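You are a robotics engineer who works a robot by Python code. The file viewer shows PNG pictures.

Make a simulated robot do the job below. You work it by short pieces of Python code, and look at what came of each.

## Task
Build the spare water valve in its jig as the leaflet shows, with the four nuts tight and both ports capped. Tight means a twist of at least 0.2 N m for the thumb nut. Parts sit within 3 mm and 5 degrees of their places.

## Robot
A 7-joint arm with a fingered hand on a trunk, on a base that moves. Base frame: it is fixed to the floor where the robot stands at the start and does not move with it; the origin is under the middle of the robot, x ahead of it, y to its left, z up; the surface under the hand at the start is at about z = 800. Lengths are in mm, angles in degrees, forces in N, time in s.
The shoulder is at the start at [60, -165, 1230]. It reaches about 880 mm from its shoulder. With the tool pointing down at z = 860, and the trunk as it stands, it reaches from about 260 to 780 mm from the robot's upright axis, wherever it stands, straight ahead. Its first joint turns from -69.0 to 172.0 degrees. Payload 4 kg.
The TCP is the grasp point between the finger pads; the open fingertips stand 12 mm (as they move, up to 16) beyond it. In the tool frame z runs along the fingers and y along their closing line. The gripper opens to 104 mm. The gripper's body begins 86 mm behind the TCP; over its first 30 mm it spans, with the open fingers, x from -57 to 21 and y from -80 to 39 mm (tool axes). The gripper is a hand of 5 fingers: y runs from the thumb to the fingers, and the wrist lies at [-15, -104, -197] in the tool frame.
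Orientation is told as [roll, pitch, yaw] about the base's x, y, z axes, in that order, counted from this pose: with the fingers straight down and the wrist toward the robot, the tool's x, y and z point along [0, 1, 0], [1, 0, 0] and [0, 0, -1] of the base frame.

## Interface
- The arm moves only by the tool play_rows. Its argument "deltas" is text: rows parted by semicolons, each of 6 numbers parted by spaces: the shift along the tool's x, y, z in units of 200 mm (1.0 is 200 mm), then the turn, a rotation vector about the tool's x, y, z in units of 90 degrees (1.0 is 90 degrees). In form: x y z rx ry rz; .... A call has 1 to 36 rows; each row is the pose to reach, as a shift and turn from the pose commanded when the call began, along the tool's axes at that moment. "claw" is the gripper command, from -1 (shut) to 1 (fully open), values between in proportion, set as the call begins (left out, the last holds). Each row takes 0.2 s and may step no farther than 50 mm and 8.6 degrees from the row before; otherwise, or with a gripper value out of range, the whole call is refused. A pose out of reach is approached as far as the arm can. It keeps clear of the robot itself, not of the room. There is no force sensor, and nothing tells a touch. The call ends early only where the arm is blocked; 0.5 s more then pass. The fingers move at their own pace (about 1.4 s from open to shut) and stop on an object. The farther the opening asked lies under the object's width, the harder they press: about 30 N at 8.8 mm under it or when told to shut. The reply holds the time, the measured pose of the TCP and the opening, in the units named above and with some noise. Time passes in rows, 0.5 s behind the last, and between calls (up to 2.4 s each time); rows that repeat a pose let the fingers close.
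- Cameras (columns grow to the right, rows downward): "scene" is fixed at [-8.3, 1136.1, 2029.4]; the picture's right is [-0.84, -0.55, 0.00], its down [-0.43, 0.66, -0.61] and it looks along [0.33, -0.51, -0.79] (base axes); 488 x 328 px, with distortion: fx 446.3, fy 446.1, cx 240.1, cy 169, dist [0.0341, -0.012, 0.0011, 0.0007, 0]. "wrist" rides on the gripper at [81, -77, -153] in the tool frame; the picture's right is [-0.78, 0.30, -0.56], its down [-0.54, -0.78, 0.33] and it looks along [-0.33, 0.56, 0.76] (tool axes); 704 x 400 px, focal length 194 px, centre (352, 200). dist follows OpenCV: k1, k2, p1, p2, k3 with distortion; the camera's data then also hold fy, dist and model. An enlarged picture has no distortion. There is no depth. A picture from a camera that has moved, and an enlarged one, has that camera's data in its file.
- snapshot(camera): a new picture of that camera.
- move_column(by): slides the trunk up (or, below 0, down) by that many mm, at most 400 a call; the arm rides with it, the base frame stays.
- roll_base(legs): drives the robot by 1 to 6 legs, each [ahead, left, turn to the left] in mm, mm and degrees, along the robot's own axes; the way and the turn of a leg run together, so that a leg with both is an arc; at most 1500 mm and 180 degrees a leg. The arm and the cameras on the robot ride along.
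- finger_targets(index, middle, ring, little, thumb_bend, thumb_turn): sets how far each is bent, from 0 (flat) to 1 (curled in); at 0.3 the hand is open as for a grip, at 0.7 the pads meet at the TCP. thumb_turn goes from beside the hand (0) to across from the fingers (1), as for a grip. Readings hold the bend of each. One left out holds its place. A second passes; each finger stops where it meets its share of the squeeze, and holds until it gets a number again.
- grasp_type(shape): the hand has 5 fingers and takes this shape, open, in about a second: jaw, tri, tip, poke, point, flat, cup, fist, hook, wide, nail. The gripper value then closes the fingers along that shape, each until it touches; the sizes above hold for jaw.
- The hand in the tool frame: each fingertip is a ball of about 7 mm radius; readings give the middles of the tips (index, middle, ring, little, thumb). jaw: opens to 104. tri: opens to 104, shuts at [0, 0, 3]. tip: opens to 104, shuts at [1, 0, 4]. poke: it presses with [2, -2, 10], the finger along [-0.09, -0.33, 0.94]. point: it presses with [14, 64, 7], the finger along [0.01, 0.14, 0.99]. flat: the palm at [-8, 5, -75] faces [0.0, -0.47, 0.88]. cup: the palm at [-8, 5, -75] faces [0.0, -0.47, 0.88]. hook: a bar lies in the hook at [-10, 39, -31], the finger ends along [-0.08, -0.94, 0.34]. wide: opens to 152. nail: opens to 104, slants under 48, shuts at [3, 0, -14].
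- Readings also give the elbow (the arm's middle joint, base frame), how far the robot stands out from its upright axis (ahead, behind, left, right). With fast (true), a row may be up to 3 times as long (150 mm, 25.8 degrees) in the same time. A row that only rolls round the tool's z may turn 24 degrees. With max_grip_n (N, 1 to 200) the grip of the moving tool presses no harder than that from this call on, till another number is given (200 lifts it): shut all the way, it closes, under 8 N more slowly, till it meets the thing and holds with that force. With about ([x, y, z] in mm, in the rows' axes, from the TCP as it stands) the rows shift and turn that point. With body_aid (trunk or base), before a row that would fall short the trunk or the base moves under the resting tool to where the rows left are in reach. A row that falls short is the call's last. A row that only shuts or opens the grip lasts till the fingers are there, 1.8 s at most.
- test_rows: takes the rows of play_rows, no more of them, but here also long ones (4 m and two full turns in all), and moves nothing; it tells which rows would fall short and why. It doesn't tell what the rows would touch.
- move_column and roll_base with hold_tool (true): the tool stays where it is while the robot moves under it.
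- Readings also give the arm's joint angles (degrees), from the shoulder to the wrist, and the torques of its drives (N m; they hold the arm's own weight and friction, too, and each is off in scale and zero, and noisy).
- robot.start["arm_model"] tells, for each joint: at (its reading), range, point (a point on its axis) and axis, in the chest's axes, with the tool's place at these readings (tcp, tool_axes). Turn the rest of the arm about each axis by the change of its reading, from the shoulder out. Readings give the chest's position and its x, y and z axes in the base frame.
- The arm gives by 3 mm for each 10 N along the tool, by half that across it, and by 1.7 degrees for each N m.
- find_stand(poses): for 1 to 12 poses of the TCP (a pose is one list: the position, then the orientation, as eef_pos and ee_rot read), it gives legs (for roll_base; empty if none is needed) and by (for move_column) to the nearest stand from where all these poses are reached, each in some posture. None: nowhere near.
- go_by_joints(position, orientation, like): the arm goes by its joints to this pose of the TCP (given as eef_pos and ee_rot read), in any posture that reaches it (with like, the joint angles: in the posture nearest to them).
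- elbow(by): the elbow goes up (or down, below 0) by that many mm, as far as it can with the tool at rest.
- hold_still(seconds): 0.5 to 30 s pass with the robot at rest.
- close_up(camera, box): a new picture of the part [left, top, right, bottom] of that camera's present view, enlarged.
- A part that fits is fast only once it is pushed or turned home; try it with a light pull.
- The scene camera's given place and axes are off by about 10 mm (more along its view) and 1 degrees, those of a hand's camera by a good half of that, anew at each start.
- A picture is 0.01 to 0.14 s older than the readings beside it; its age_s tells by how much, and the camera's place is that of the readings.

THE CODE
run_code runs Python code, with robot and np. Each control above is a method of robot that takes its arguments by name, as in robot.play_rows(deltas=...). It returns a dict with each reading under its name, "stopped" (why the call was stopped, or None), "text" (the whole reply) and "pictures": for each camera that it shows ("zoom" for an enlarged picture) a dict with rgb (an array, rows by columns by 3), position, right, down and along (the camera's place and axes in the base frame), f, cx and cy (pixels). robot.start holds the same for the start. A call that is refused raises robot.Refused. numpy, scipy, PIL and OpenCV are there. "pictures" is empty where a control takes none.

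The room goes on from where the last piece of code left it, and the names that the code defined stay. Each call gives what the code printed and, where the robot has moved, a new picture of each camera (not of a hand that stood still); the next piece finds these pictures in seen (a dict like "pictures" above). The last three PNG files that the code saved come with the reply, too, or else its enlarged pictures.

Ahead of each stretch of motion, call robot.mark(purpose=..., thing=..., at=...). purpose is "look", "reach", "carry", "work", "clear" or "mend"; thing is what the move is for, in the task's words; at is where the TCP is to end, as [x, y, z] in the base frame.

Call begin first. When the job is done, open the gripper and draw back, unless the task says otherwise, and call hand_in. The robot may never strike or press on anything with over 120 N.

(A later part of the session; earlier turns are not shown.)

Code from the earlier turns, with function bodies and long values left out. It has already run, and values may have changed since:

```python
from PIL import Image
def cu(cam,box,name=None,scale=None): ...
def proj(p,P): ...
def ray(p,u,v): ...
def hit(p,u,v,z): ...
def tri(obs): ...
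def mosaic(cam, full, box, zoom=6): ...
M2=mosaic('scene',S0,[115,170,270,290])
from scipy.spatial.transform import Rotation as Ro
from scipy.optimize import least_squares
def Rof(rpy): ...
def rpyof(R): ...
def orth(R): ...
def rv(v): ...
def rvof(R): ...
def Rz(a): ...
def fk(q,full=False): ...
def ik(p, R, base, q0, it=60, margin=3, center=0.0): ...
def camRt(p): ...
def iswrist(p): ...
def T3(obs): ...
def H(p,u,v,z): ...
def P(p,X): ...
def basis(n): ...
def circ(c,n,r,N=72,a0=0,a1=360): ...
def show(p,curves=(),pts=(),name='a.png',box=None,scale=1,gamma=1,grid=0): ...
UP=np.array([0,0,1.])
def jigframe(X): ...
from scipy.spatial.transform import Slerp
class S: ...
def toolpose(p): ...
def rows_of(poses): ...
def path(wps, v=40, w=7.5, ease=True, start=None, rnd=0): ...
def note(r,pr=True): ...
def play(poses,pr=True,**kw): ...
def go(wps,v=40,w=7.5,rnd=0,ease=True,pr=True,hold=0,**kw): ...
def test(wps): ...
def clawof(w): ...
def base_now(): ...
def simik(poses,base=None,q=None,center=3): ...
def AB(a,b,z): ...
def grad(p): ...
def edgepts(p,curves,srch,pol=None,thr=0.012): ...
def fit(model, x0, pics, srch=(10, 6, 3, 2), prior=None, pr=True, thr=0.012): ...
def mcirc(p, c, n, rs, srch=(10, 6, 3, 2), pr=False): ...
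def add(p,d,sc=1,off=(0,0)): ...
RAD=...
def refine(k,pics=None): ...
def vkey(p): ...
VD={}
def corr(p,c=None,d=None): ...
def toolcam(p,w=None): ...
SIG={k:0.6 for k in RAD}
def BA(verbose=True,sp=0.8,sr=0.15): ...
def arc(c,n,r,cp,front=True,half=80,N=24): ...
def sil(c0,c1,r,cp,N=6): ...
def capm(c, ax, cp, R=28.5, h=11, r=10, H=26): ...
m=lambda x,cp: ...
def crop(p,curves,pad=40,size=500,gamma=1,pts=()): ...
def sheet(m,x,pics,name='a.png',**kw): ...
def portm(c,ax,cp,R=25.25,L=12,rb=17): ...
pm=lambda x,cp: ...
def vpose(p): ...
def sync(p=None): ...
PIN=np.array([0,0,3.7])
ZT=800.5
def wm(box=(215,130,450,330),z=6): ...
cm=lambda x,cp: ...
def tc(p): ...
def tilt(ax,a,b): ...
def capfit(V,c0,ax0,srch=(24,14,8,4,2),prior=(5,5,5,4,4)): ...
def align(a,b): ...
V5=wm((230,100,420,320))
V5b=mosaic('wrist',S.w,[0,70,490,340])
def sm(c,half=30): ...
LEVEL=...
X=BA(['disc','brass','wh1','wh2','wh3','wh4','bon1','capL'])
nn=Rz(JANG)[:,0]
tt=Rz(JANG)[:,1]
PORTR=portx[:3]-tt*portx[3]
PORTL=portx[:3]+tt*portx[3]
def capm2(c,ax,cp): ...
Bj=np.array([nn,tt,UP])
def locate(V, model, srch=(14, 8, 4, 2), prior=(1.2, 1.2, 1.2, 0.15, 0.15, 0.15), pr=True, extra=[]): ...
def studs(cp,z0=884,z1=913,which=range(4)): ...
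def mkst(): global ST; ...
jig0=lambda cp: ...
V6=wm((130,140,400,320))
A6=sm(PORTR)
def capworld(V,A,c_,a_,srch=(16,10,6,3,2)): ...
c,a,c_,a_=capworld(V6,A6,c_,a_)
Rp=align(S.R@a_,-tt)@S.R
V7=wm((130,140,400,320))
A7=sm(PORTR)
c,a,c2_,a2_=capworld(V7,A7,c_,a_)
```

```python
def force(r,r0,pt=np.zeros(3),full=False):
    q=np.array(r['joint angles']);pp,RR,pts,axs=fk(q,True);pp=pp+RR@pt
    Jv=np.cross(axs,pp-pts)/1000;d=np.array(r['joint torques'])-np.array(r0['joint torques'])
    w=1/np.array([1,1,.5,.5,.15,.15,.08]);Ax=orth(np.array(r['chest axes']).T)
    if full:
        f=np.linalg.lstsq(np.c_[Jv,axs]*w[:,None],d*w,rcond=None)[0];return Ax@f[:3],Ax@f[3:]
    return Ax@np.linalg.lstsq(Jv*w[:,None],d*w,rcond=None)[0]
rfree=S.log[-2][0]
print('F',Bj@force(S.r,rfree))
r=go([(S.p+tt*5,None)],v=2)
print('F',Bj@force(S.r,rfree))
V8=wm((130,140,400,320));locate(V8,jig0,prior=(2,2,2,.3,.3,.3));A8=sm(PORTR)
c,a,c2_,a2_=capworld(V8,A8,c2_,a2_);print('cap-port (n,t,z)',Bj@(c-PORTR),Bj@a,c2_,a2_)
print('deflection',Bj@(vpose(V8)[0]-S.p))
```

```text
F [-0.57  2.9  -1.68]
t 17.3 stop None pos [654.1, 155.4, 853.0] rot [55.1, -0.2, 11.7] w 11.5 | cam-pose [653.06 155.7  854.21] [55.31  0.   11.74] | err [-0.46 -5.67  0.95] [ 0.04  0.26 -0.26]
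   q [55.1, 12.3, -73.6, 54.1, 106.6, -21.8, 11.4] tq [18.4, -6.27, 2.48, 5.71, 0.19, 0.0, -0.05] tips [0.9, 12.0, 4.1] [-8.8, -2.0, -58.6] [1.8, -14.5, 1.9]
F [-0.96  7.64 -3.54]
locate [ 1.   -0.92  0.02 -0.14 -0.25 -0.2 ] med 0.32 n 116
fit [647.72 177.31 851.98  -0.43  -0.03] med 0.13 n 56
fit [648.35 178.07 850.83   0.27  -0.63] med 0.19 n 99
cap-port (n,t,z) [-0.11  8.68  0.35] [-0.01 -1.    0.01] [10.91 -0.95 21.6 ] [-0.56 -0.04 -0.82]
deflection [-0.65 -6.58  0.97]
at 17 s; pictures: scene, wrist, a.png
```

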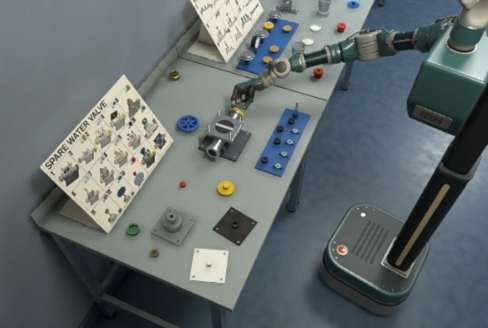

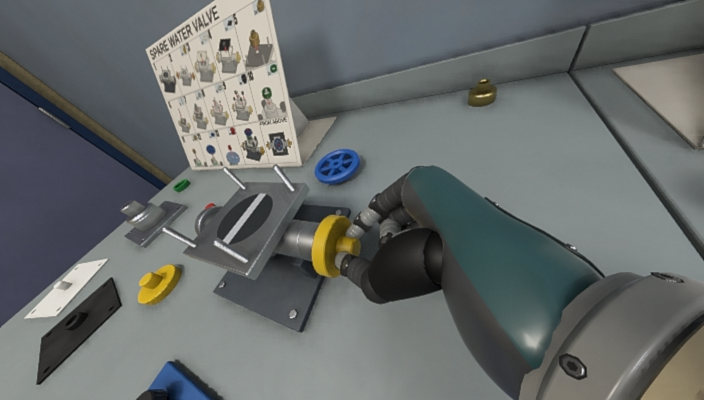

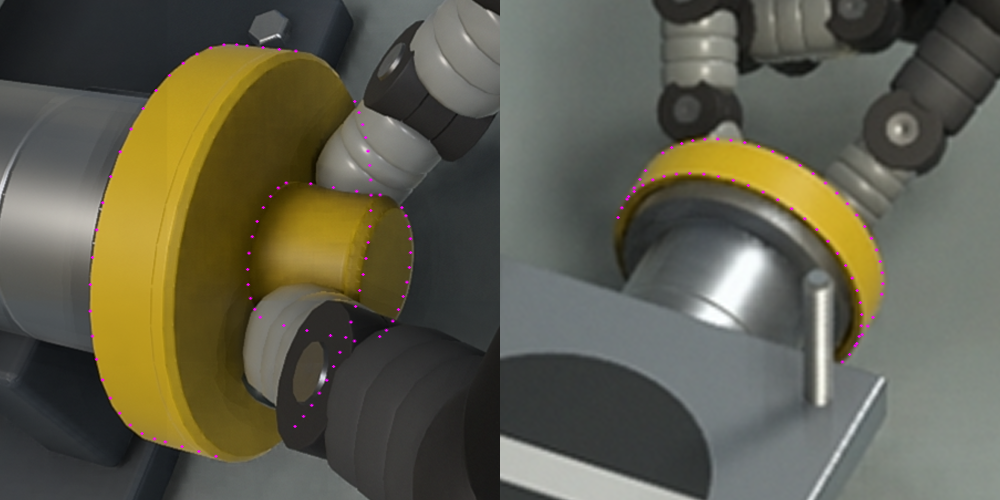

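```python
pseat=vpose(V8)[0]
r=go([(S.p+tt*8,None)],v=3)
print('F',Bj@force(S.r,rfree))
V8=wm((130,140,400,320));locate(V8,jig0,prior=(2,2,2,.3,.3,.3));A8=sm(PORTR)
c,a,c2_,a2_=capworld(V8,A8,c2_,a2_);print('cap-port (n,t,z)',Bj@(c-PORTR),Bj@a,c2_,a2_)
print('deflection',Bj@(vpose(V8)[0]-S.p))
r=go([(S.p-tt*18.5,None)],v=5)
print('F',Bj@force(S.r,rfree))
V9=wm((130,140,400,320));locate(V9,jig0,prior=(2,2,2,.3,.3,.3));A9=sm(PORTR)
c,a,c2_,a2_=capworld(V9,A9,c2_,a2_);print('cap-port (n,t,z)',Bj@(c-PORTR),Bj@a,c2_,a2_)
print('deflection',Bj@(vpose(V9)[0]-S.p))
```

```text
t 18.3 stop None pos [653.6, 155.4, 853.8] rot [54.9, -0.1, 11.5] w 11.5 | cam-pose [656.41 156.86 854.56] [54.95  0.12 11.51] | err [  4.31 -12.38   1.3 ] [-0.33  0.3  -0.49]
   q [56.3, 12.1, -76.3, 53.7, 108.5, -20.4, 11.7] tq [19.61, -13.65, 3.18, 9.02, 0.59, 0.44, 0.1] tips [1.6, 10.6, 4.5] [-8.8, -2.0, -58.6] [1.3, -16.1, 2.1]
F [ 5.14 18.87 -4.47]
locate [-0.9  -0.36 -1.2   0.31 -0.09  0.24] med 0.3 n 97
fit [648.68 178.08 851.02  -0.68   0.29] med 0.23 n 47
fit [648.69 178.34 850.78  -0.96   0.36] med 0.24 n 100
cap-port (n,t,z) [0.27 8.89 0.3 ] [ 0.01 -1.   -0.  ] [10.86 -2.24 20.18] [-0.57 -0.02 -0.82]
deflection [  1.1  -13.15   0.1 ]
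t 19.7 stop None pos [653.6, 153.3, 854.3] rot [55.3, -0.2, 12.1] w 11.8 | cam-pose [654.92 154.93 854.94] [55.4   0.01 12.21] | err [-0.47  3.88  1.67] [0.13 0.29 0.21]
   q [55.3, 12.9, -74.2, 54.2, 109.3, -21.8, 9.3] tq [19.01, 0.96, 3.69, 2.57, 0.01, 0.38, -0.17] tips [1.2, 12.1, 3.4] [-8.8, -2.0, -58.6] [2.0, -15.2, 1.4]
F [-3.78 -3.3  -0.7 ]
locate [-0.46 -0.23 -1.18 -0.   -0.06 -0.16] med 0.25 n 119
fit [648.   177.79 851.38   0.52  -0.04] med 0.15 n 51
fit [648.31 178.22 850.78   0.81  -0.25] med 0.18 n 97
cap-port (n,t,z) [-0.12  8.84  0.3 ] [-0. -1.  0.] [11.35 -1.1  21.69] [-0.57 -0.03 -0.82]
deflection [-0.27  3.76  0.5 ]
at 20 s; pictures: scene, wrist, a.png
```

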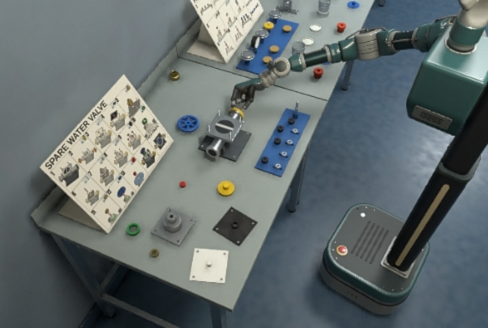

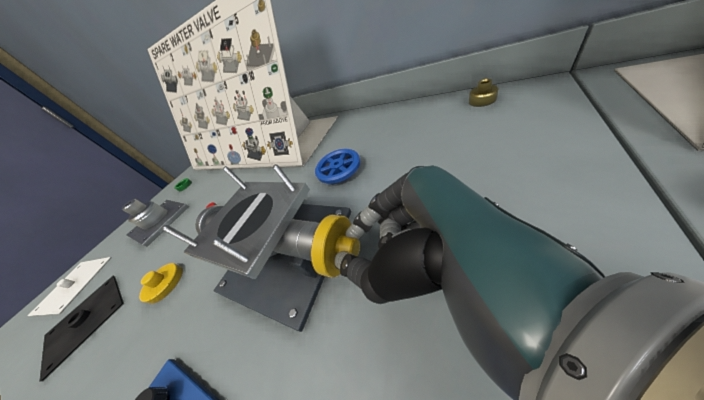

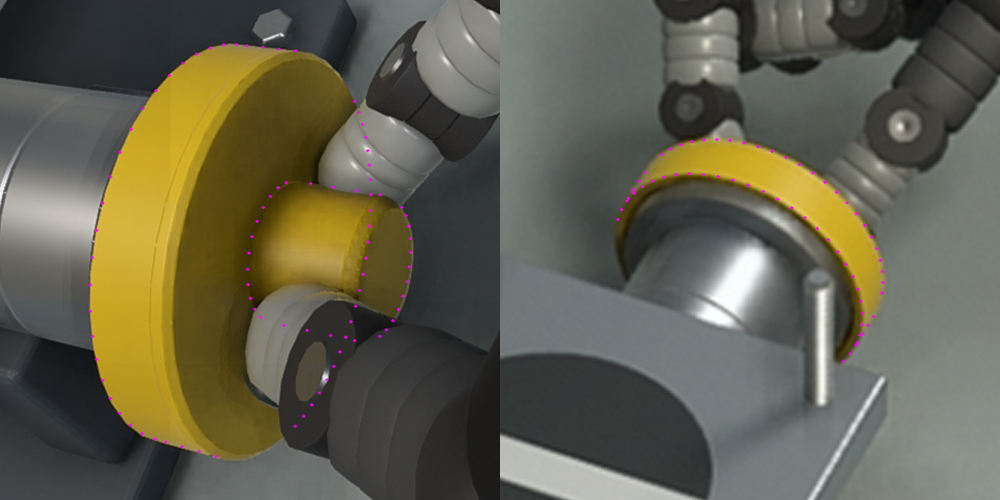

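```python
def ab(p): return (Bj@p).round(0)
WH=np.mean([X[k] for k in('wh1','wh2','wh3','wh4')],0);BL=H(M2,719,322,ZT+9)
print(ab(X['disc']),ab(X['capL']),ab(WH),ab(BL),ab(X['brass']),ab(X['stem']))
def stand(a,b,h=10,z=1230): p=AB(a,b,0);return (p[0],p[1],h,z)
J=X['disc']
for stn in (stand(110,330),stand(110,400),stand(60,380,0)):
    print(np.round(stn))
    simik([(X['capL'],Rof([35,0,10])),(PORTL+tt*35,Rof([-55,0,10])),(PORTL+tt*10,Rof([-55,0,10])),(WH+[0,0,12],Rof([0,0,28])),(BL,Rof([0,0,-2])),(J+[0,0,50],Rof([0,0,10])),(J+[0,0,10],Rof([0,0,10]))],stn)
```

```text
[670. 153. 883.] [578. 346. 827.] [507. 617. 804.] [494. 459. 810.] [1008.  -82.  832.] [474. -61. 891.]
[  50.  344.   10. 1230.]
[508. 443. 827.] [35.  0. 10.] [ 32.  43. -68. 113.  18. -44.  88.] 0.0 0.0
[608. 405. 850.] [-55.   0.  10.] [  63.    5.  -99.   76.   14. -110.   55.] 0.0 0.0
[612. 380. 850.] [-55.   0.  10.] [  65.    9. -101.   79.   16. -109.   56.] 0.0 0.0
[390. 697. 816.] [ 0.  0. 28.] [ 48. -11. -90.  83.  13. -84.  77.] 0.0 0.0
[404. 540. 810.] [ 0.  0. -2.] [  42.    6.  -88.  105.    5. -106.   98.] 0.0 0.0
[632. 270. 933.] [ 0.  0. 10.] [ 59.  55. -69. 111.  42. -70.  58.] 0.0 0.0
[632. 270. 893.] [ 0.  0. 10.] [ 55.  54. -71. 108.  37. -66.  59.] 0.0 0.0
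[  37.  413.   10. 1230.]
[508. 443. 827.] [35.  0. 10.] [ 33.  55. -68. 114.  23. -34.  86.] 0.0 0.0
[608. 405. 850.] [-55.   0.  10.] [  62.   17.  -97.   85.   11. -108.   53.] 0.0 0.0
[612. 380. 850.] [-55.   0.  10.] [  63.   20.  -98.   87.   12. -107.   54.] 0.0 0.0
[390. 697. 816.] [ 0.  0. 28.] [ 47.   1. -89.  97.  11. -86.  75.] 0.0 0.0
[404. 540. 810.] [ 0.  0. -2.] [  39.   18.  -85.  115.    3. -104.   95.] 0.0 0.0
[632. 270. 933.] [ 0.  0. 10.] [ 57.  63. -66. 108.  47. -62.  49.] 0.0 0.0
[632. 270. 893.] [ 0.  0. 10.] [ 53.  62. -68. 106.  43. -58.  51.] 0.0 0.0
[  -9.  385.    0. 1230.]
[508. 443. 827.] [35.  0. 10.] [ 49.  37. -81. 100.  34. -33.  78.] 0.0 0.0
[608. 405. 850.] [-55.   0.  10.] [  68.   -4. -106.   61.   19.  -95.   51.] 0.0 0.0
[612. 380. 850.] [-55.   0.  10.] [  68.   -0. -104.   65.   17.  -95.   50.] 0.0 0.0
[390. 697. 816.] [ 0.  0. 28.] [ 51. -13. -92.  80.  17. -76.  70.] 0.0 0.0
[404. 540. 810.] [ 0.  0. -2.] [ 46.   5. -88. 100.  10. -96.  91.] 0.0 0.0
[632. 270. 933.] [ 0.  0. 10.] [ 67.  41. -73.  91.  48. -63.  44.] 0.0 0.0
[632. 270. 893.] [ 0.  0. 10.] [ 63.  40. -74.  89.  45. -59.  44.] 0.0 0.0
at 20 s; pictures: none, as the robot has not moved
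```

```python
robot.mark(purpose='clear',thing='right port cap',at=[500,-50,980])
go([(S.p+tt*3.5,None)],claw=clawof(46),hold=1,pr=False)
go([(S.p-tt*25+[0,0,10],None),(S.p-tt*45+[-30,0,90],Rof([48,0,7])),([500,-50,980],Rof([35,0,0]))],v=40,rnd=1)
def drive(a,b,h=10,**kw):
    x,y,hd=S.r['robot x, y, heading'];tg=AB(a,b,0)
    d=Rz(-hd)@np.array([tg[0]-x,tg[1]-y,0]);turn=h-hd
    return d,turn
d,turn=drive(85,400);print(d,turn)
robot.mark(purpose='reach',thing='left port cap',at=[508,443,821])
r=robot.roll_base(legs=[[float(d[0]),float(d[1]),float(turn)]]);note(r);print(r['robot x, y, heading']);sync()
```

```text
t 23.4 stop None pos [498.5, -50.6, 980.5] rot [34.9, 0.0, 0.3] w 47.7 | cam-pose [499.79 -49.68 980.04] [35.1   0.22  0.09] | err [-0.21  0.32  0.04] [0.1  0.22 0.09]
   q [70.0, 60.3, -85.9, 123.9, 44.5, -42.8, 90.2] tq [14.5, 2.41, 5.37, 1.39, -0.26, 0.94, -0.03] tips [-0.3, 29.3, 3.8] [-9.1, -4.3, -47.2] [0.0, -30.4, 2.3]
[ 12.5  409.26   0.  ] 10.1
t 26.3 stop None pos [478.3, 438.4, 979.9] rot [34.8, 0.1, 9.9] w 47.7 | cam-pose [478.77 437.73 979.66] [34.99  0.18  9.83] | err [-21.23 487.73  -0.34] [-0.02  0.18  9.83]
   q [70.0, 60.3, -85.9, 123.9, 44.5, -42.8, 90.1] tq [14.32, 2.59, 5.49, 1.45, -0.3, 0.94, -0.03] tips [-0.3, 29.3, 3.8] [-9.1, -4.3, -47.2] [0.0, -30.4, 2.3]
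[-23.4, 403.2, 9.7]
at 26 s; pictures: scene, wrist
```

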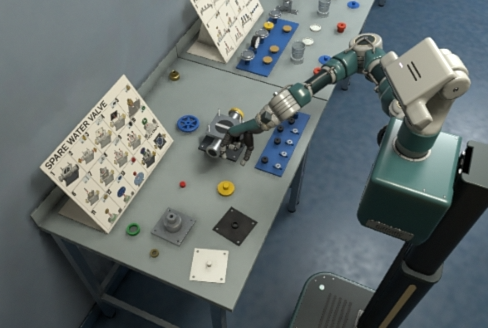

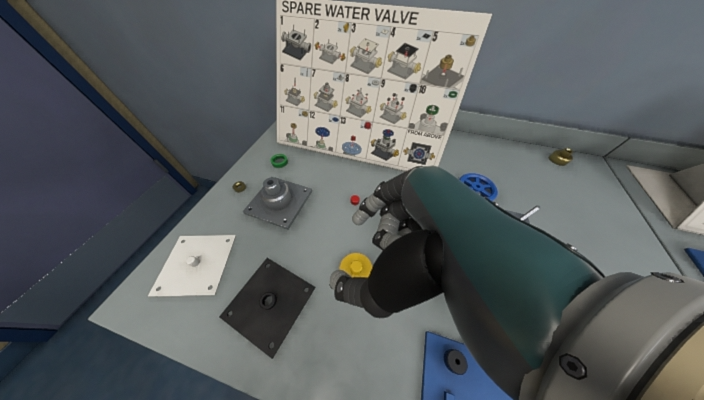

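```python
V10=mosaic('wrist',S.w,[140,135,385,365]);V10['st']=len(S.log)-1
show(V10,pts=[X[k] for k in X],scale=1,gamma=0.85)
L2=mosaic('wrist',S.w,[270,0,495,175]);show(L2,name='b.png',scale=1.4)
```

```text
at 26 s; pictures: a.png, b.png
```

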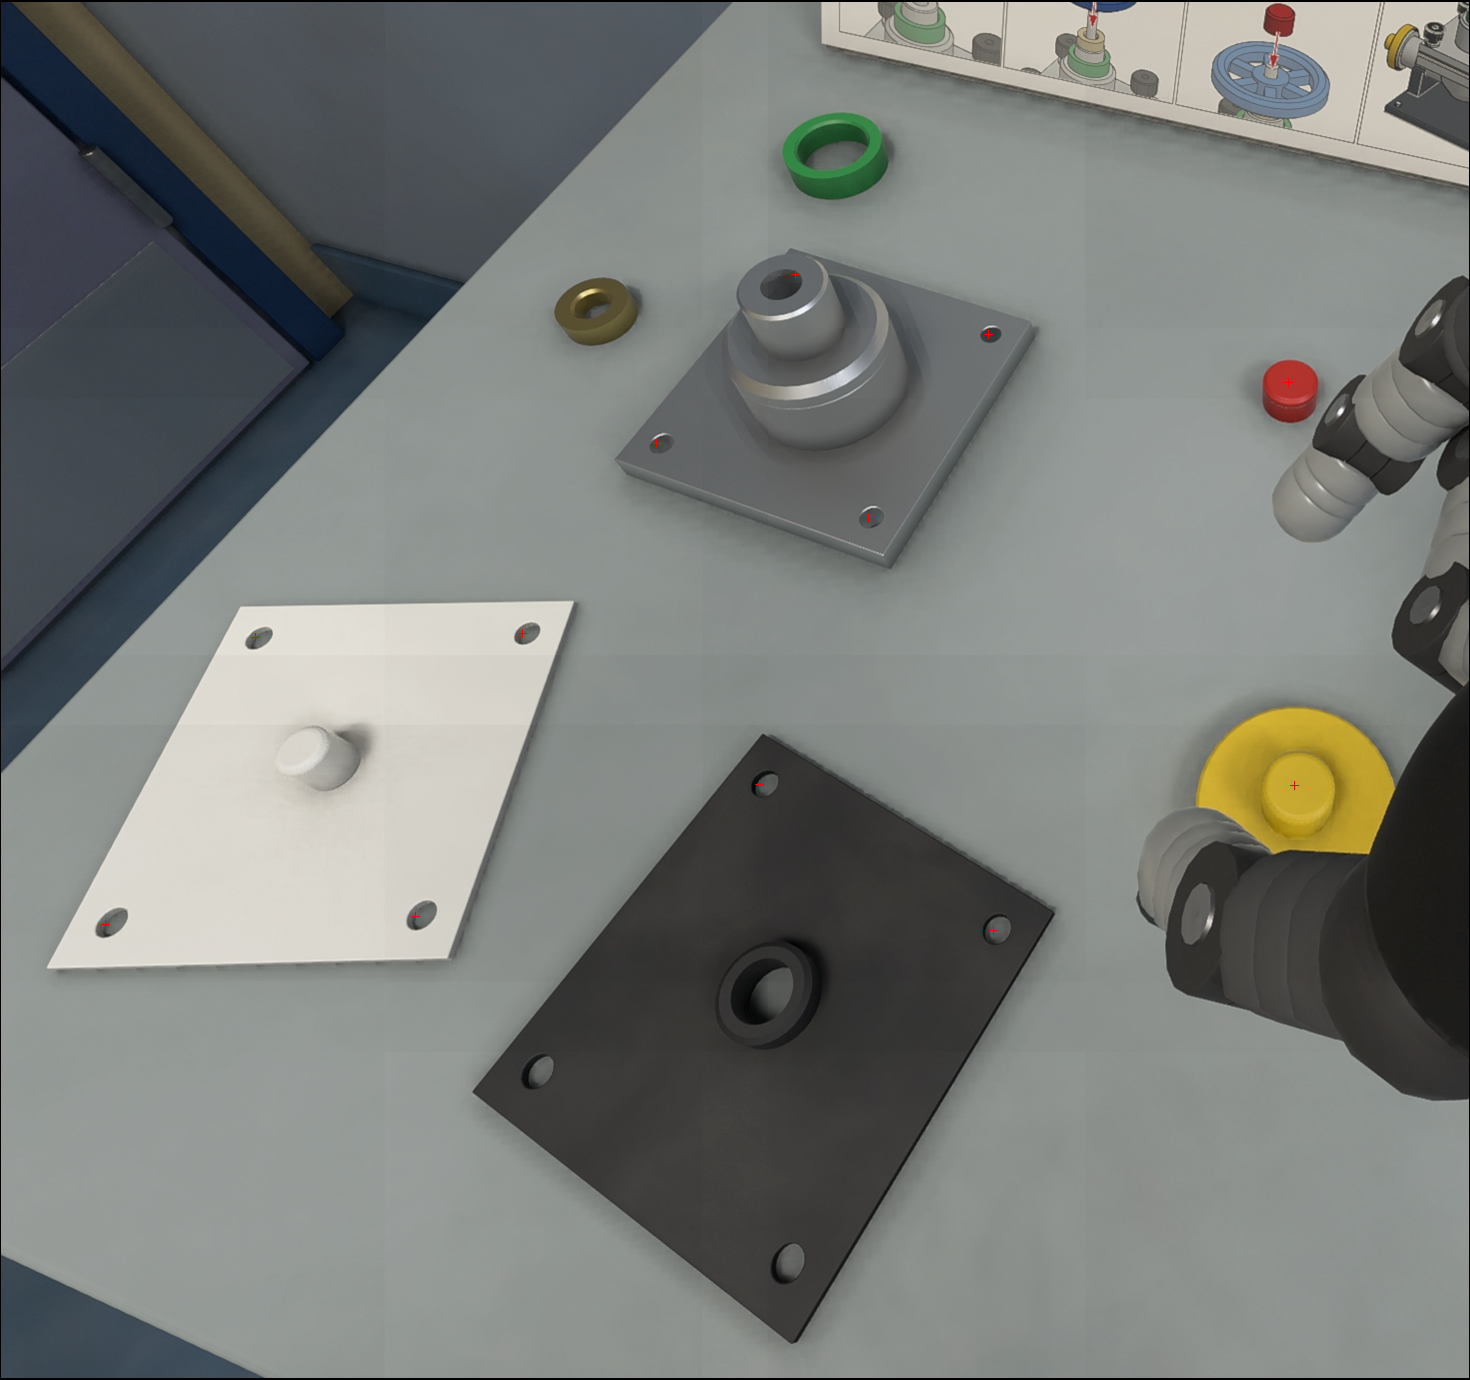

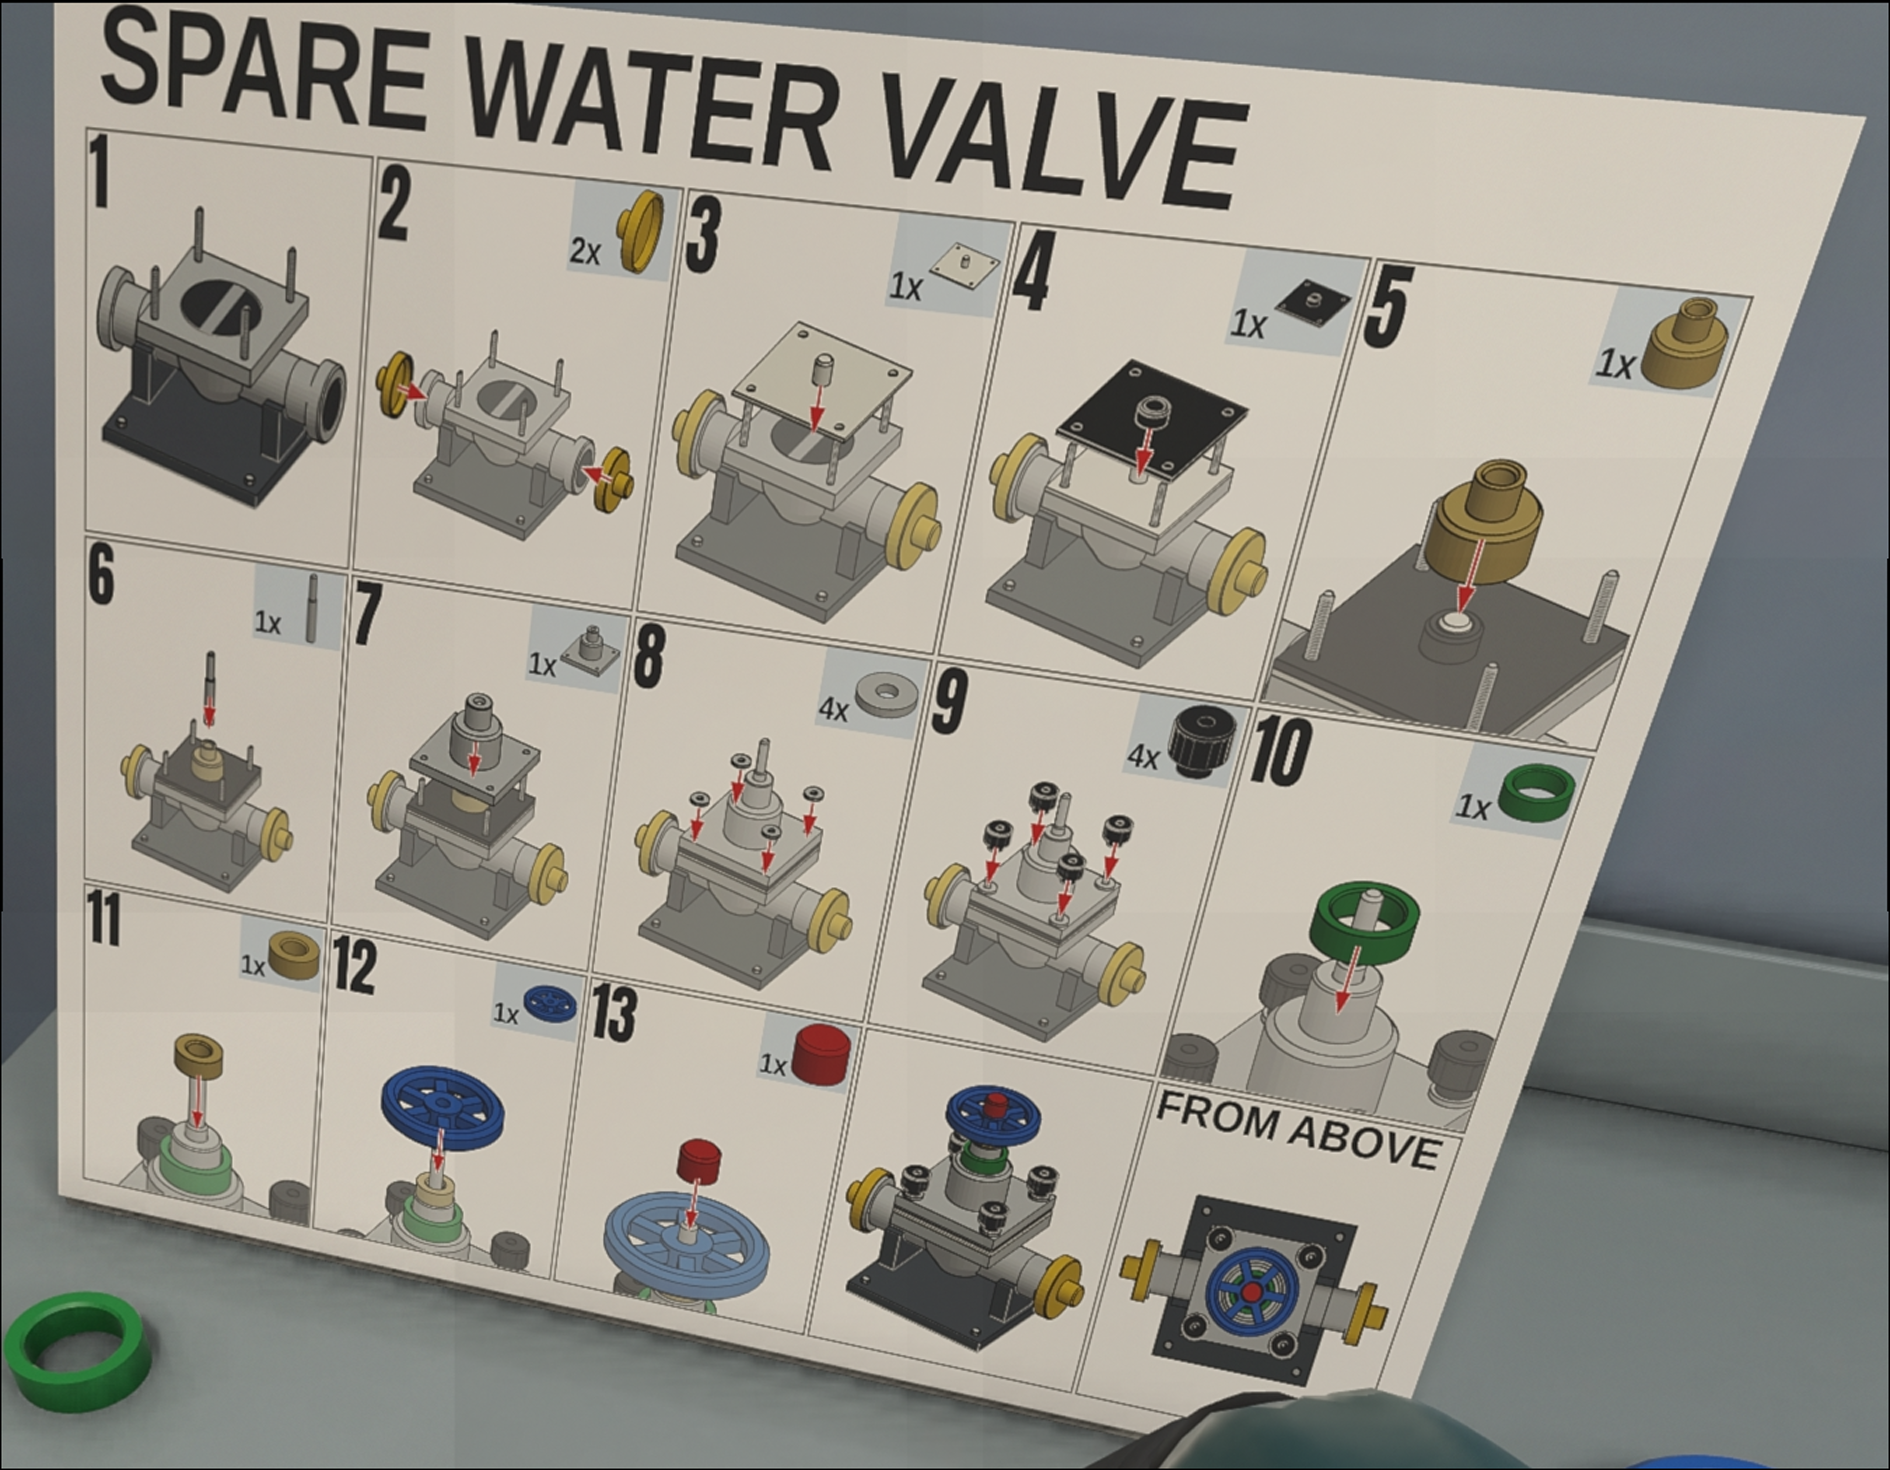

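```python
add(V10,dict(wh1=(527,633),wh4=(259,638),wh3=(112,922),wh2=(422,915),blk1=(997,929),bl4=(764,784),bl3=(537,1072),bl2=(788,1263),bon1=(991,334),bon2=(871,517),bo3=(661,443),bonT=(781,284),red=(1291,379),capL=(1299,785),green=(832,146),collar=(592,303),white=(305,750),black=(762,992)))
add(M2,dict(bl2=(827,317),bl3=(739,430),bonT=(338,277),green=(110,353),collar=(237,493),white=(565,555),black=(719,322)))
add(V5b,dict(bonT=(405,501),green=(609,422),black=(208,927)),0.6)
LEVEL[-1]=['blk1','bl4','bl2','bl3']
X=BA(['bonT','green','collar','white','black','red','capL','blk1','bon1'])
for k in('wh1','wh2','wh3','wh4','blk1','bl2','bl3','bl4','bon1','bon2','bo3'): RAD[k]=[4];SIG[k]=0.8
for k in('wh1','wh2','wh3','wh4','blk1','bl2','bl3','bl4','bon1','bon2','bo3'): refine(k,[V10,M2])
```

```text
w [-0.01 -4.18  9.64  0.55  0.02 -0.04] +- [0.52 0.53 0.98 0.11 0.11 0.12]
s [ 2.92 -7.01 -6.17 -0.04 -0.28 -0.59] +- [3.36 3.25 3.46 0.12 0.12 0.11]
rms 0.47029856346384347
 view [ 361.  200. 1320.] [-0.23 -0.75 -0.51 -0.06  0.04 -0.1 ] eef-cam [-1.36 -1.32 -0.85]
 view [ 407.  404. 1152.] [-0.24  0.22  0.04  0.04  0.02 -0.01] eef-cam [-0.47  0.67  0.24]
 view [ 436.  172. 1161.] [0.41 0.97 0.33 0.05 0.04 0.13] eef-cam [-0.12  1.88  0.14]
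 view [520. 107. 966.] [ 0.3  -0.13 -0.24 -0.02  0.05 -0.03] eef-cam [ 0.21 -0.18  0.02]
 view [ 595.   43. 1006.] [-0.24 -0.21  0.33 -0.06 -0.08 -0.1 ] eef-cam [-0.32 -1.16  0.21]
red [638.34 509.83 813.31] [(-0.6, -0.4), (-0.1, -0.6), (0.2, 0.9)]
capL [507.96 442.69 827.31] [(-0.8, -0.1), (0.5, 0.2), (-0.1, 0.8), (-0.4, -0.6)]
bon1 [607.89 617.66 810.41] [(-0.0, 0.2), (0.5, 0.1), (-1.3, -0.6), (0.2, -0.2)]
blk1 [442.38 500.45 804.82] [(0.2, 0.0), (-0.1, 0.2), (0.5, 0.5), (-0.2, -0.4)]
bonT [561.56 653.01 866.13] [(-0.6, 0.2), (0.9, -0.2), (0.4, -0.7)]
green [659.14 733.43 811.14] [(0.1, -0.2), (-1.1, -0.9), (-0.3, 1.5)]
collar [551.24 757.85 809.7 ] [(-0.1, 0.3), (-0.4, -0.3)]
white [390.73 695.94 818.09] [(-0.1, 0.3), (-0.6, -0.2)]
black [401.59 542.03 813.32] [(0.9, 2.4), (2.2, 2.8), (-0.5, -6.7)]
wh1 1 0.1 -0.1 [3.7] 0.04 | wh1 2 -0.2 -0.0 [3.72] 0.06 | 
wh2 1 -0.7 0.3 [3.69] 0.04 | wh2 2 -0.6 -0.2 [3.74] 0.04 | 
wh3 1 -0.5 -0.2 [3.71] 0.05 | wh3 2 -0.6 0.1 [3.74] 0.08 | 
wh4 1 0.4 0.6 [3.71] 0.03 | wh4 2 -0.3 -0.3 [3.71] 0.09 | 
blk1 0 -0.6 1.9 [2.85] 0.14 | blk1 3 1.0 0.3 [3.3] 0.18 | 
bl2 0 -0.8 0.1 [3.8] 0.13 | bl2 1 -0.2 0.8 [2.87] 0.15 | 
bl3 0 0.1 -0.7 [3.78] 0.2 | bl3 1 -0.6 0.7 [2.94] 0.13 | 
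bl4 1 0.0 1.3 [2.89] 0.13 | bl4 2 0.1 -0.5 [3.73] 0.22 | 
bon1 0 0.2 0.2 [3.66] 0.06 | bon1 3 -0.4 0.6 [3.64] 0.14 | 
bon2 0 0.7 0.5 [3.7] 0.09 | bon2 3 0.1 0.8 [3.87] 0.21 | 
bo3 1 0.3 -0.5 [3.69] 0.09 | bo3 2 0.3 0.9 [3.8] 0.21 |
at 26 s; pictures: none, as the robot has not moved
```

```python
X=BA(['capL'])
sync(V10)
Rg=Rof([35,0,10])
gL=np.r_[X['capL'][:2],ZT+20.5]
r=go([(gL+[0,0,22]-Rg@PIN,Rg)],v=35,claw=clawof(40))
V11=wm((280,170,420,320))
x=fit(cm,np.r_[X['capL'][:2],ZT],[V11],srch=(14,8,4,2),prior=[5,5,0.5]);sheet(cm,x,[V11])
```

```text
w [-0.15 -4.1   9.79  0.57  0.05 -0.06] +- [0.51 0.52 0.96 0.1  0.11 0.12]
s [ 2.74 -8.89 -5.6  -0.1  -0.27 -0.62] +- [3.19 3.06 3.37 0.11 0.12 0.11]
rms 0.5264069314051879
 view [ 361.  200. 1320.] [-0.14 -0.72 -0.62 -0.05  0.05 -0.1 ] eef-cam [-1.36 -1.32 -0.85]
 view [ 407.  404. 1152.] [-0.38  0.27  0.13 -0.02 -0.01 -0.04] eef-cam [-0.47  0.67  0.24]
 view [ 436.  172. 1161.] [0.42 0.91 0.33 0.06 0.06 0.13] eef-cam [-0.12  1.88  0.14]
 view [520. 107. 966.] [ 0.31 -0.14 -0.21 -0.01  0.06 -0.03] eef-cam [ 0.21 -0.18  0.02]
 view [ 595.   43. 1006.] [-0.2  -0.23  0.3  -0.03 -0.08 -0.07] eef-cam [-0.32 -1.16  0.21]
capL [508.06 442.43 827.23] [(-1.0, 0.3), (0.3, -0.1), (-0.1, 0.7), (0.0, -0.4)]
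black [401.75 541.79 813.17] [(1.1, 2.5), (1.8, 3.4), (-0.5, -7.0)]
t 27.9 stop None pos [508.5, 440.7, 845.2] rot [34.9, 0.1, 10.0] w 40.3 | cam-pose [507.91 441.22 847.01] [35.03  0.23 10.  ] | err [-0.52  0.88  0.98] [-0.01  0.23 -0.  ]
   q [56.1, 52.3, -88.1, 105.9, 29.8, -29.0, 91.9] tq [15.32, 2.75, 5.46, 2.73, -0.28, 0.79, 0.02] tips [1.1, 26.9, 4.5] [-9.1, -4.3, -47.2] [-0.5, -28.0, 2.9]
fit [506.42 443.14 802.58] med 0.2 n 32
at 28 s; pictures: scene, wrist, a.png
```

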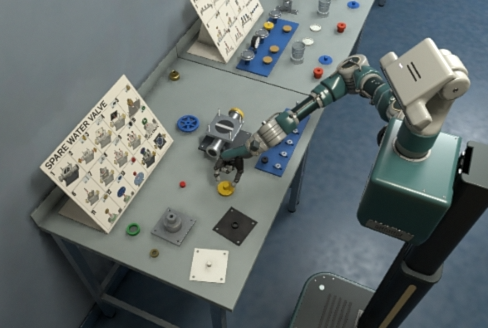

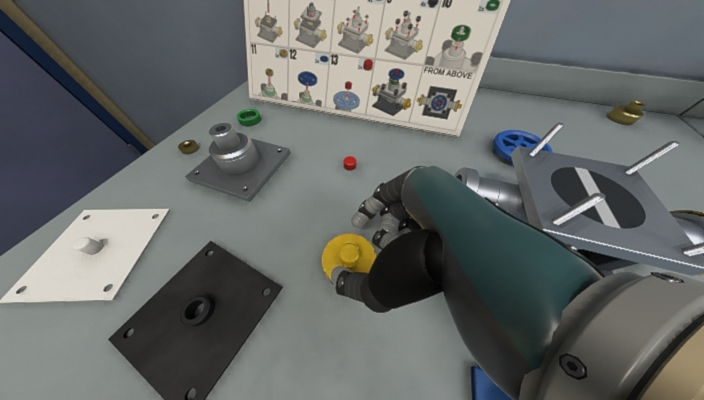

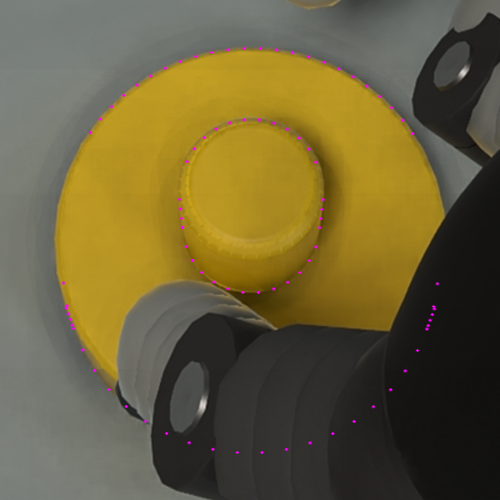

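```python
sync()
PIN=np.array([0.5,-1.5,3.5])
test([(PORTL+tt*35,Rof([-55,0,10])),(PORTL+tt*2,Rof([-55,0,10]))])
go([(np.r_[x[:2],802.2+20.5]-Rg@PIN,Rg)],v=12,pr=False)
r=play([(S.p,S.R)],claw=-1)
V12=wm((280,170,420,320))
ax0=Rg.T@UP
def capm(c,ax,cp,R=28.5,h=11,r=10,H=26):
    d=(cp-c)/np.linalg.norm(cp-c);hf=115 if d@ax>0.8 else 60
    return [arc(c,ax,R,cp),arc(c+ax*(h-0.7),ax,R-0.2,cp,False,hf,30),*sil(c,c+ax*h,R,cp,4),arc(c+ax*h,ax,r,cp,half=70,N=12),*sil(c+ax*h,c+ax*H,r,cp,4),arc(c+ax*(H-0.5),ax,r-0.5,cp,False,70,12)]
c_,a_,im=capfit(V12,PIN-20.5*ax0,ax0,prior=(3,3,3,1,1));print(c_,a_,ax0,c_+20.5*a_)
Image.fromarray(im).save('a.png')
```

```text
every row is in reach

t 30.0 stop None pos [508.8, 441.2, 823.8] rot [35.1, -0.4, 10.0] w 21.9 | cam-pose [508.65 441.82 824.6 ] [35.38 -0.11  9.83] | err [ 0.34  0.79 -0.68] [ 0.39 -0.05 -0.17]
   q [52.7, 50.9, -86.9, 102.9, 26.5, -26.7, 92.5] tq [13.38, 4.07, 4.73, 2.9, -0.25, 0.72, -0.04] tips [0.2, 16.3, 5.4] [-8.4, -3.9, -47.3] [0.3, -24.8, 3.4]
fit [-12.54   0.3   21.23  -0.09   0.97] med 0.27 n 47
[-12.54   0.3   21.23] [ 0.56  0.   -0.83] [ 0.57  0.   -0.82] [-1.07  0.34  4.24]
at 30 s; pictures: scene, wrist, a.png
```

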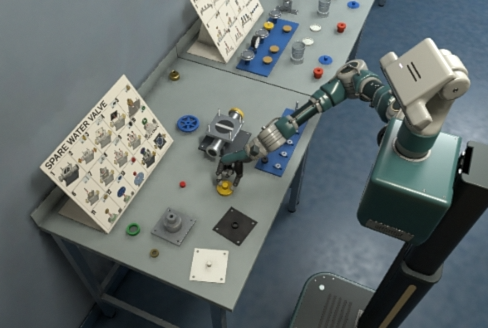

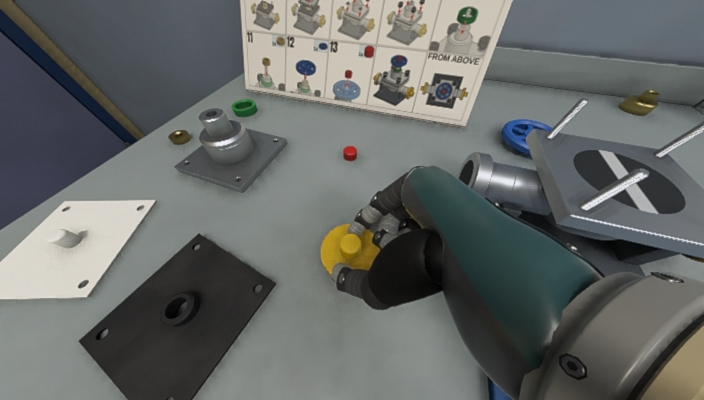

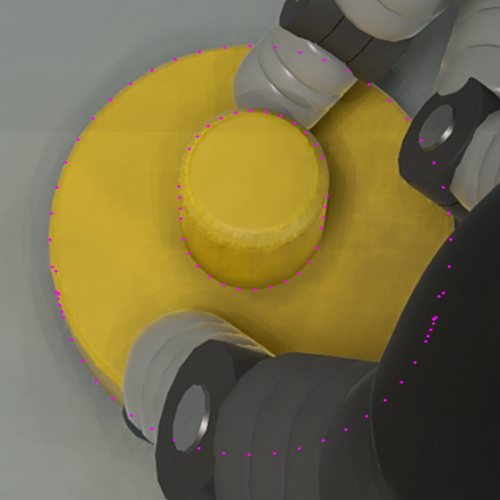

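```python
r=play([(S.p+[0,0,2.2],S.R)]*3,claw=-1)
V12=wm((280,170,420,320))
c_,a_,im=capfit(V12,c_,ax0,prior=(3,3,3,1,1));print(c_,a_,ax0,c_+20.5*a_)
Image.fromarray(im).save('a.png')
```

```text
t 31.1 stop None pos [508.1, 442.1, 826.9] rot [35.2, -0.3, 10.0] w 15.4 | cam-pose [509.21 442.06 826.86] [35.4  -0.15  9.89] | err [ 0.89  1.04 -0.62] [ 0.42 -0.08 -0.11]
   q [52.9, 51.1, -86.9, 103.4, 26.9, -27.1, 92.4] tq [15.21, 3.63, 5.41, 2.67, -0.24, 0.87, 0.01] tips [2.1, 10.0, 3.3] [-7.3, -3.9, -54.8] [0.4, -19.0, 1.8]
fit [-13.71  -1.67  23.6    0.29   3.99] med 0.25 n 27
[-13.71  -1.67  23.6 ] [ 0.52 -0.01 -0.86] [ 0.57  0.   -0.82] [-3.15 -1.77  6.03]
at 31 s; pictures: scene, wrist, a.png
```

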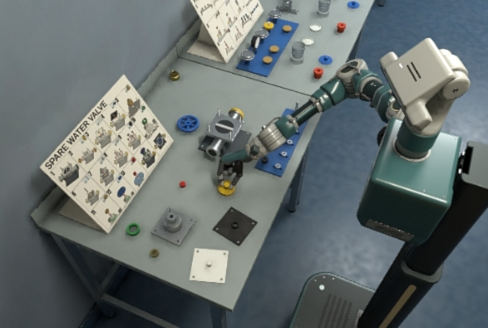

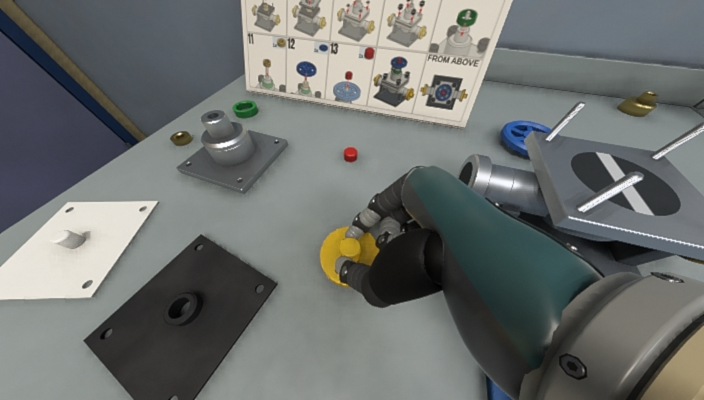

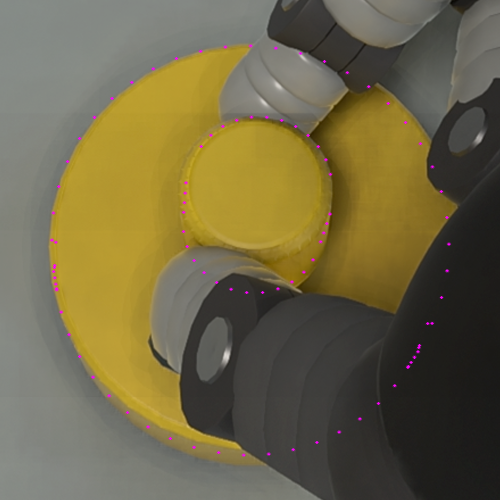

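```python
A12=sm(X['capL'])
V12b=wm((150,90,704,330),3)
locate(V12b,lambda cp:[circ(X['disc'],UP,33,60)]+[circ(X[k],UP,3.7,16) for k in('wh1','wh2','wh3','wh4','bon1','bon2','bo3','blk1','bl4')],srch=(8,4,2))
c,a,c_,a_=capworld(V12,A12,c_,a_,srch=(20,14,10,6,3,2));print(c,a,c_,a_)
pin=(np.array(S.r['fingertips'][0])+S.r['fingertips'][4])/2
print([(np.array(S.r['fingertips'][i])-c_)@a_ for i in(0,4)])
```

```text
locate [-0.02 -0.72  0.08 -0.12 -0.14 -0.04] med 0.21 n 119
fit [507.31 443.42 799.76  -0.29  -0.12] med 0.31 n 35
fit [506.53 442.68 801.61  -0.48   0.66] med 0.4 n 66
[506.53 442.68 801.61] [-0.01 -0.06  1.  ] [-13.17  -2.51  21.7 ] [ 0.53 -0.01 -0.85]
[np.float64(23.53769055053758), np.float64(24.248181752997326)]
at 31 s; pictures: a.png
```

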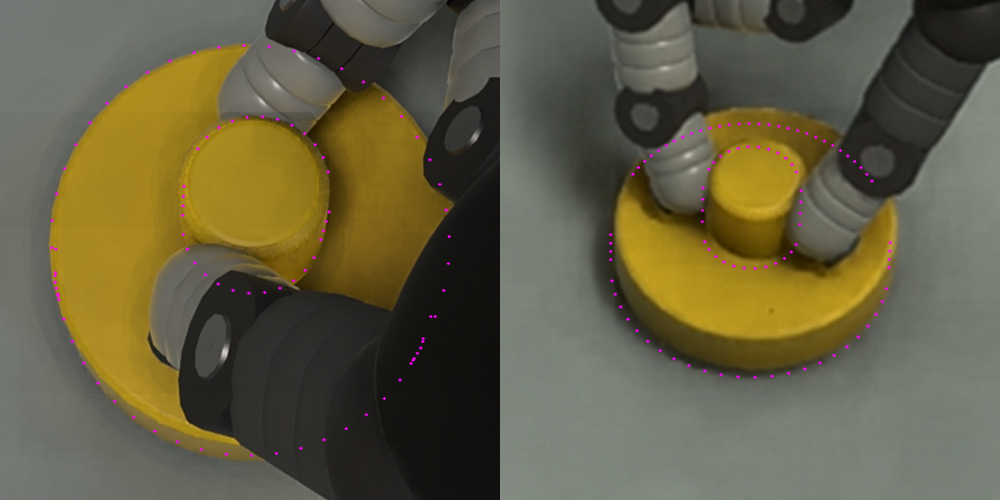

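```python
def capworld(V,A,c_,a_,srch=(12,8,6,4,3,2)):
    p,R=vpose(V);c0=p+R@c_;a0=R@a_
    m=lambda x,cp:capm2(x[:3],tilt(a0,x[3],x[4]),cp)
    x=fit(m,np.r_[c0,0,0],[V,A],srch=srch,prior=(5,5,5,8,8));sheet(m,x,[V,A],'a.png')
    c=x[:3];a=tilt(a0,x[3],x[4]);return c,a,R.T@(c-p),R.T@a
c,a,c_,a_=capworld(V12,A12,c_+3*a_,a_);print(c,a,c_,a_)
print([(np.array(S.r['fingertips'][i])-c_)@a_ for i in(0,4)])
```

```text
fit [506.17 441.94 804.2   -0.43   0.65] med 0.47 n 65
[506.17 441.94 804.2 ] [-0.01 -0.05  1.  ] [-12.22  -2.98  19.2 ] [ 0.54 -0.02 -0.84]
[np.float64(20.878266835699954), np.float64(21.719405074953134)]
at 31 s; pictures: a.png
```

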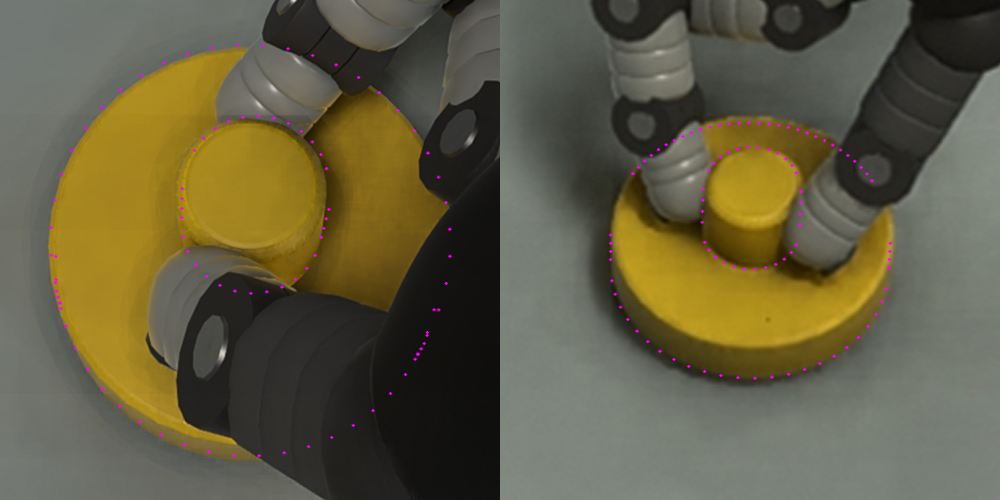

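```python
robot.mark(purpose='carry',thing='left port cap',at=(PORTL+tt*12).round().tolist())
sync(V12)
Rp=Rof([-55,0,10]);Rp=align(Rp@a_,tt)@Rp
pp=PORTL+tt*14-Rp@c_
R1=Slerp([0,1],Ro.from_matrix([S.R,Rp]))
go([(S.p+[0,0,22],R1(0.06).as_matrix()),(pp+tt*25-nn*8+[0,0,10],R1(0.85).as_matrix()),(pp,Rp)],v=25,rnd=1)
V13=wm((200,100,440,340));A13=sm(PORTL)
show(V13,jig0(corr(V13)['position']),scale=0.7,name='b.png',gamma=0.8)
c,a,c_,a_=capworld(V13,A13,c_,a_);print('cap-port (n,t,z)',Bj@(c-PORTL),Bj@a,c_,a_)
```

```text
t 34.8 stop None pos [610.6, 405.5, 851.2] rot [-57.9, -0.2, 9.6] w 15.9 | cam-pose [612.09 406.69 850.38] [-57.76  -0.3    9.57] | err [ 1.57 -0.25 -0.09] [-0.17 -0.3   0.29]
   q [74.1, 6.9, -114.3, 67.7, 27.5, -96.5, 58.1] tq [20.89, -1.62, 3.89, -0.78, -0.63, -0.34, 0.07] tips [1.1, 10.2, 2.9] [-8.4, -3.0, -58.0] [2.1, -18.7, 2.9]
fit [612.35 381.21 849.58  -0.06   0.07] med 0.3 n 88
cap-port (n,t,z) [ 0.59 11.06 -0.9 ] [-0.01  1.   -0.01] [-12.77  -3.98  21.71] [ 0.54 -0.02 -0.84]
at 35 s; pictures: scene, wrist, b.png, a.png
```

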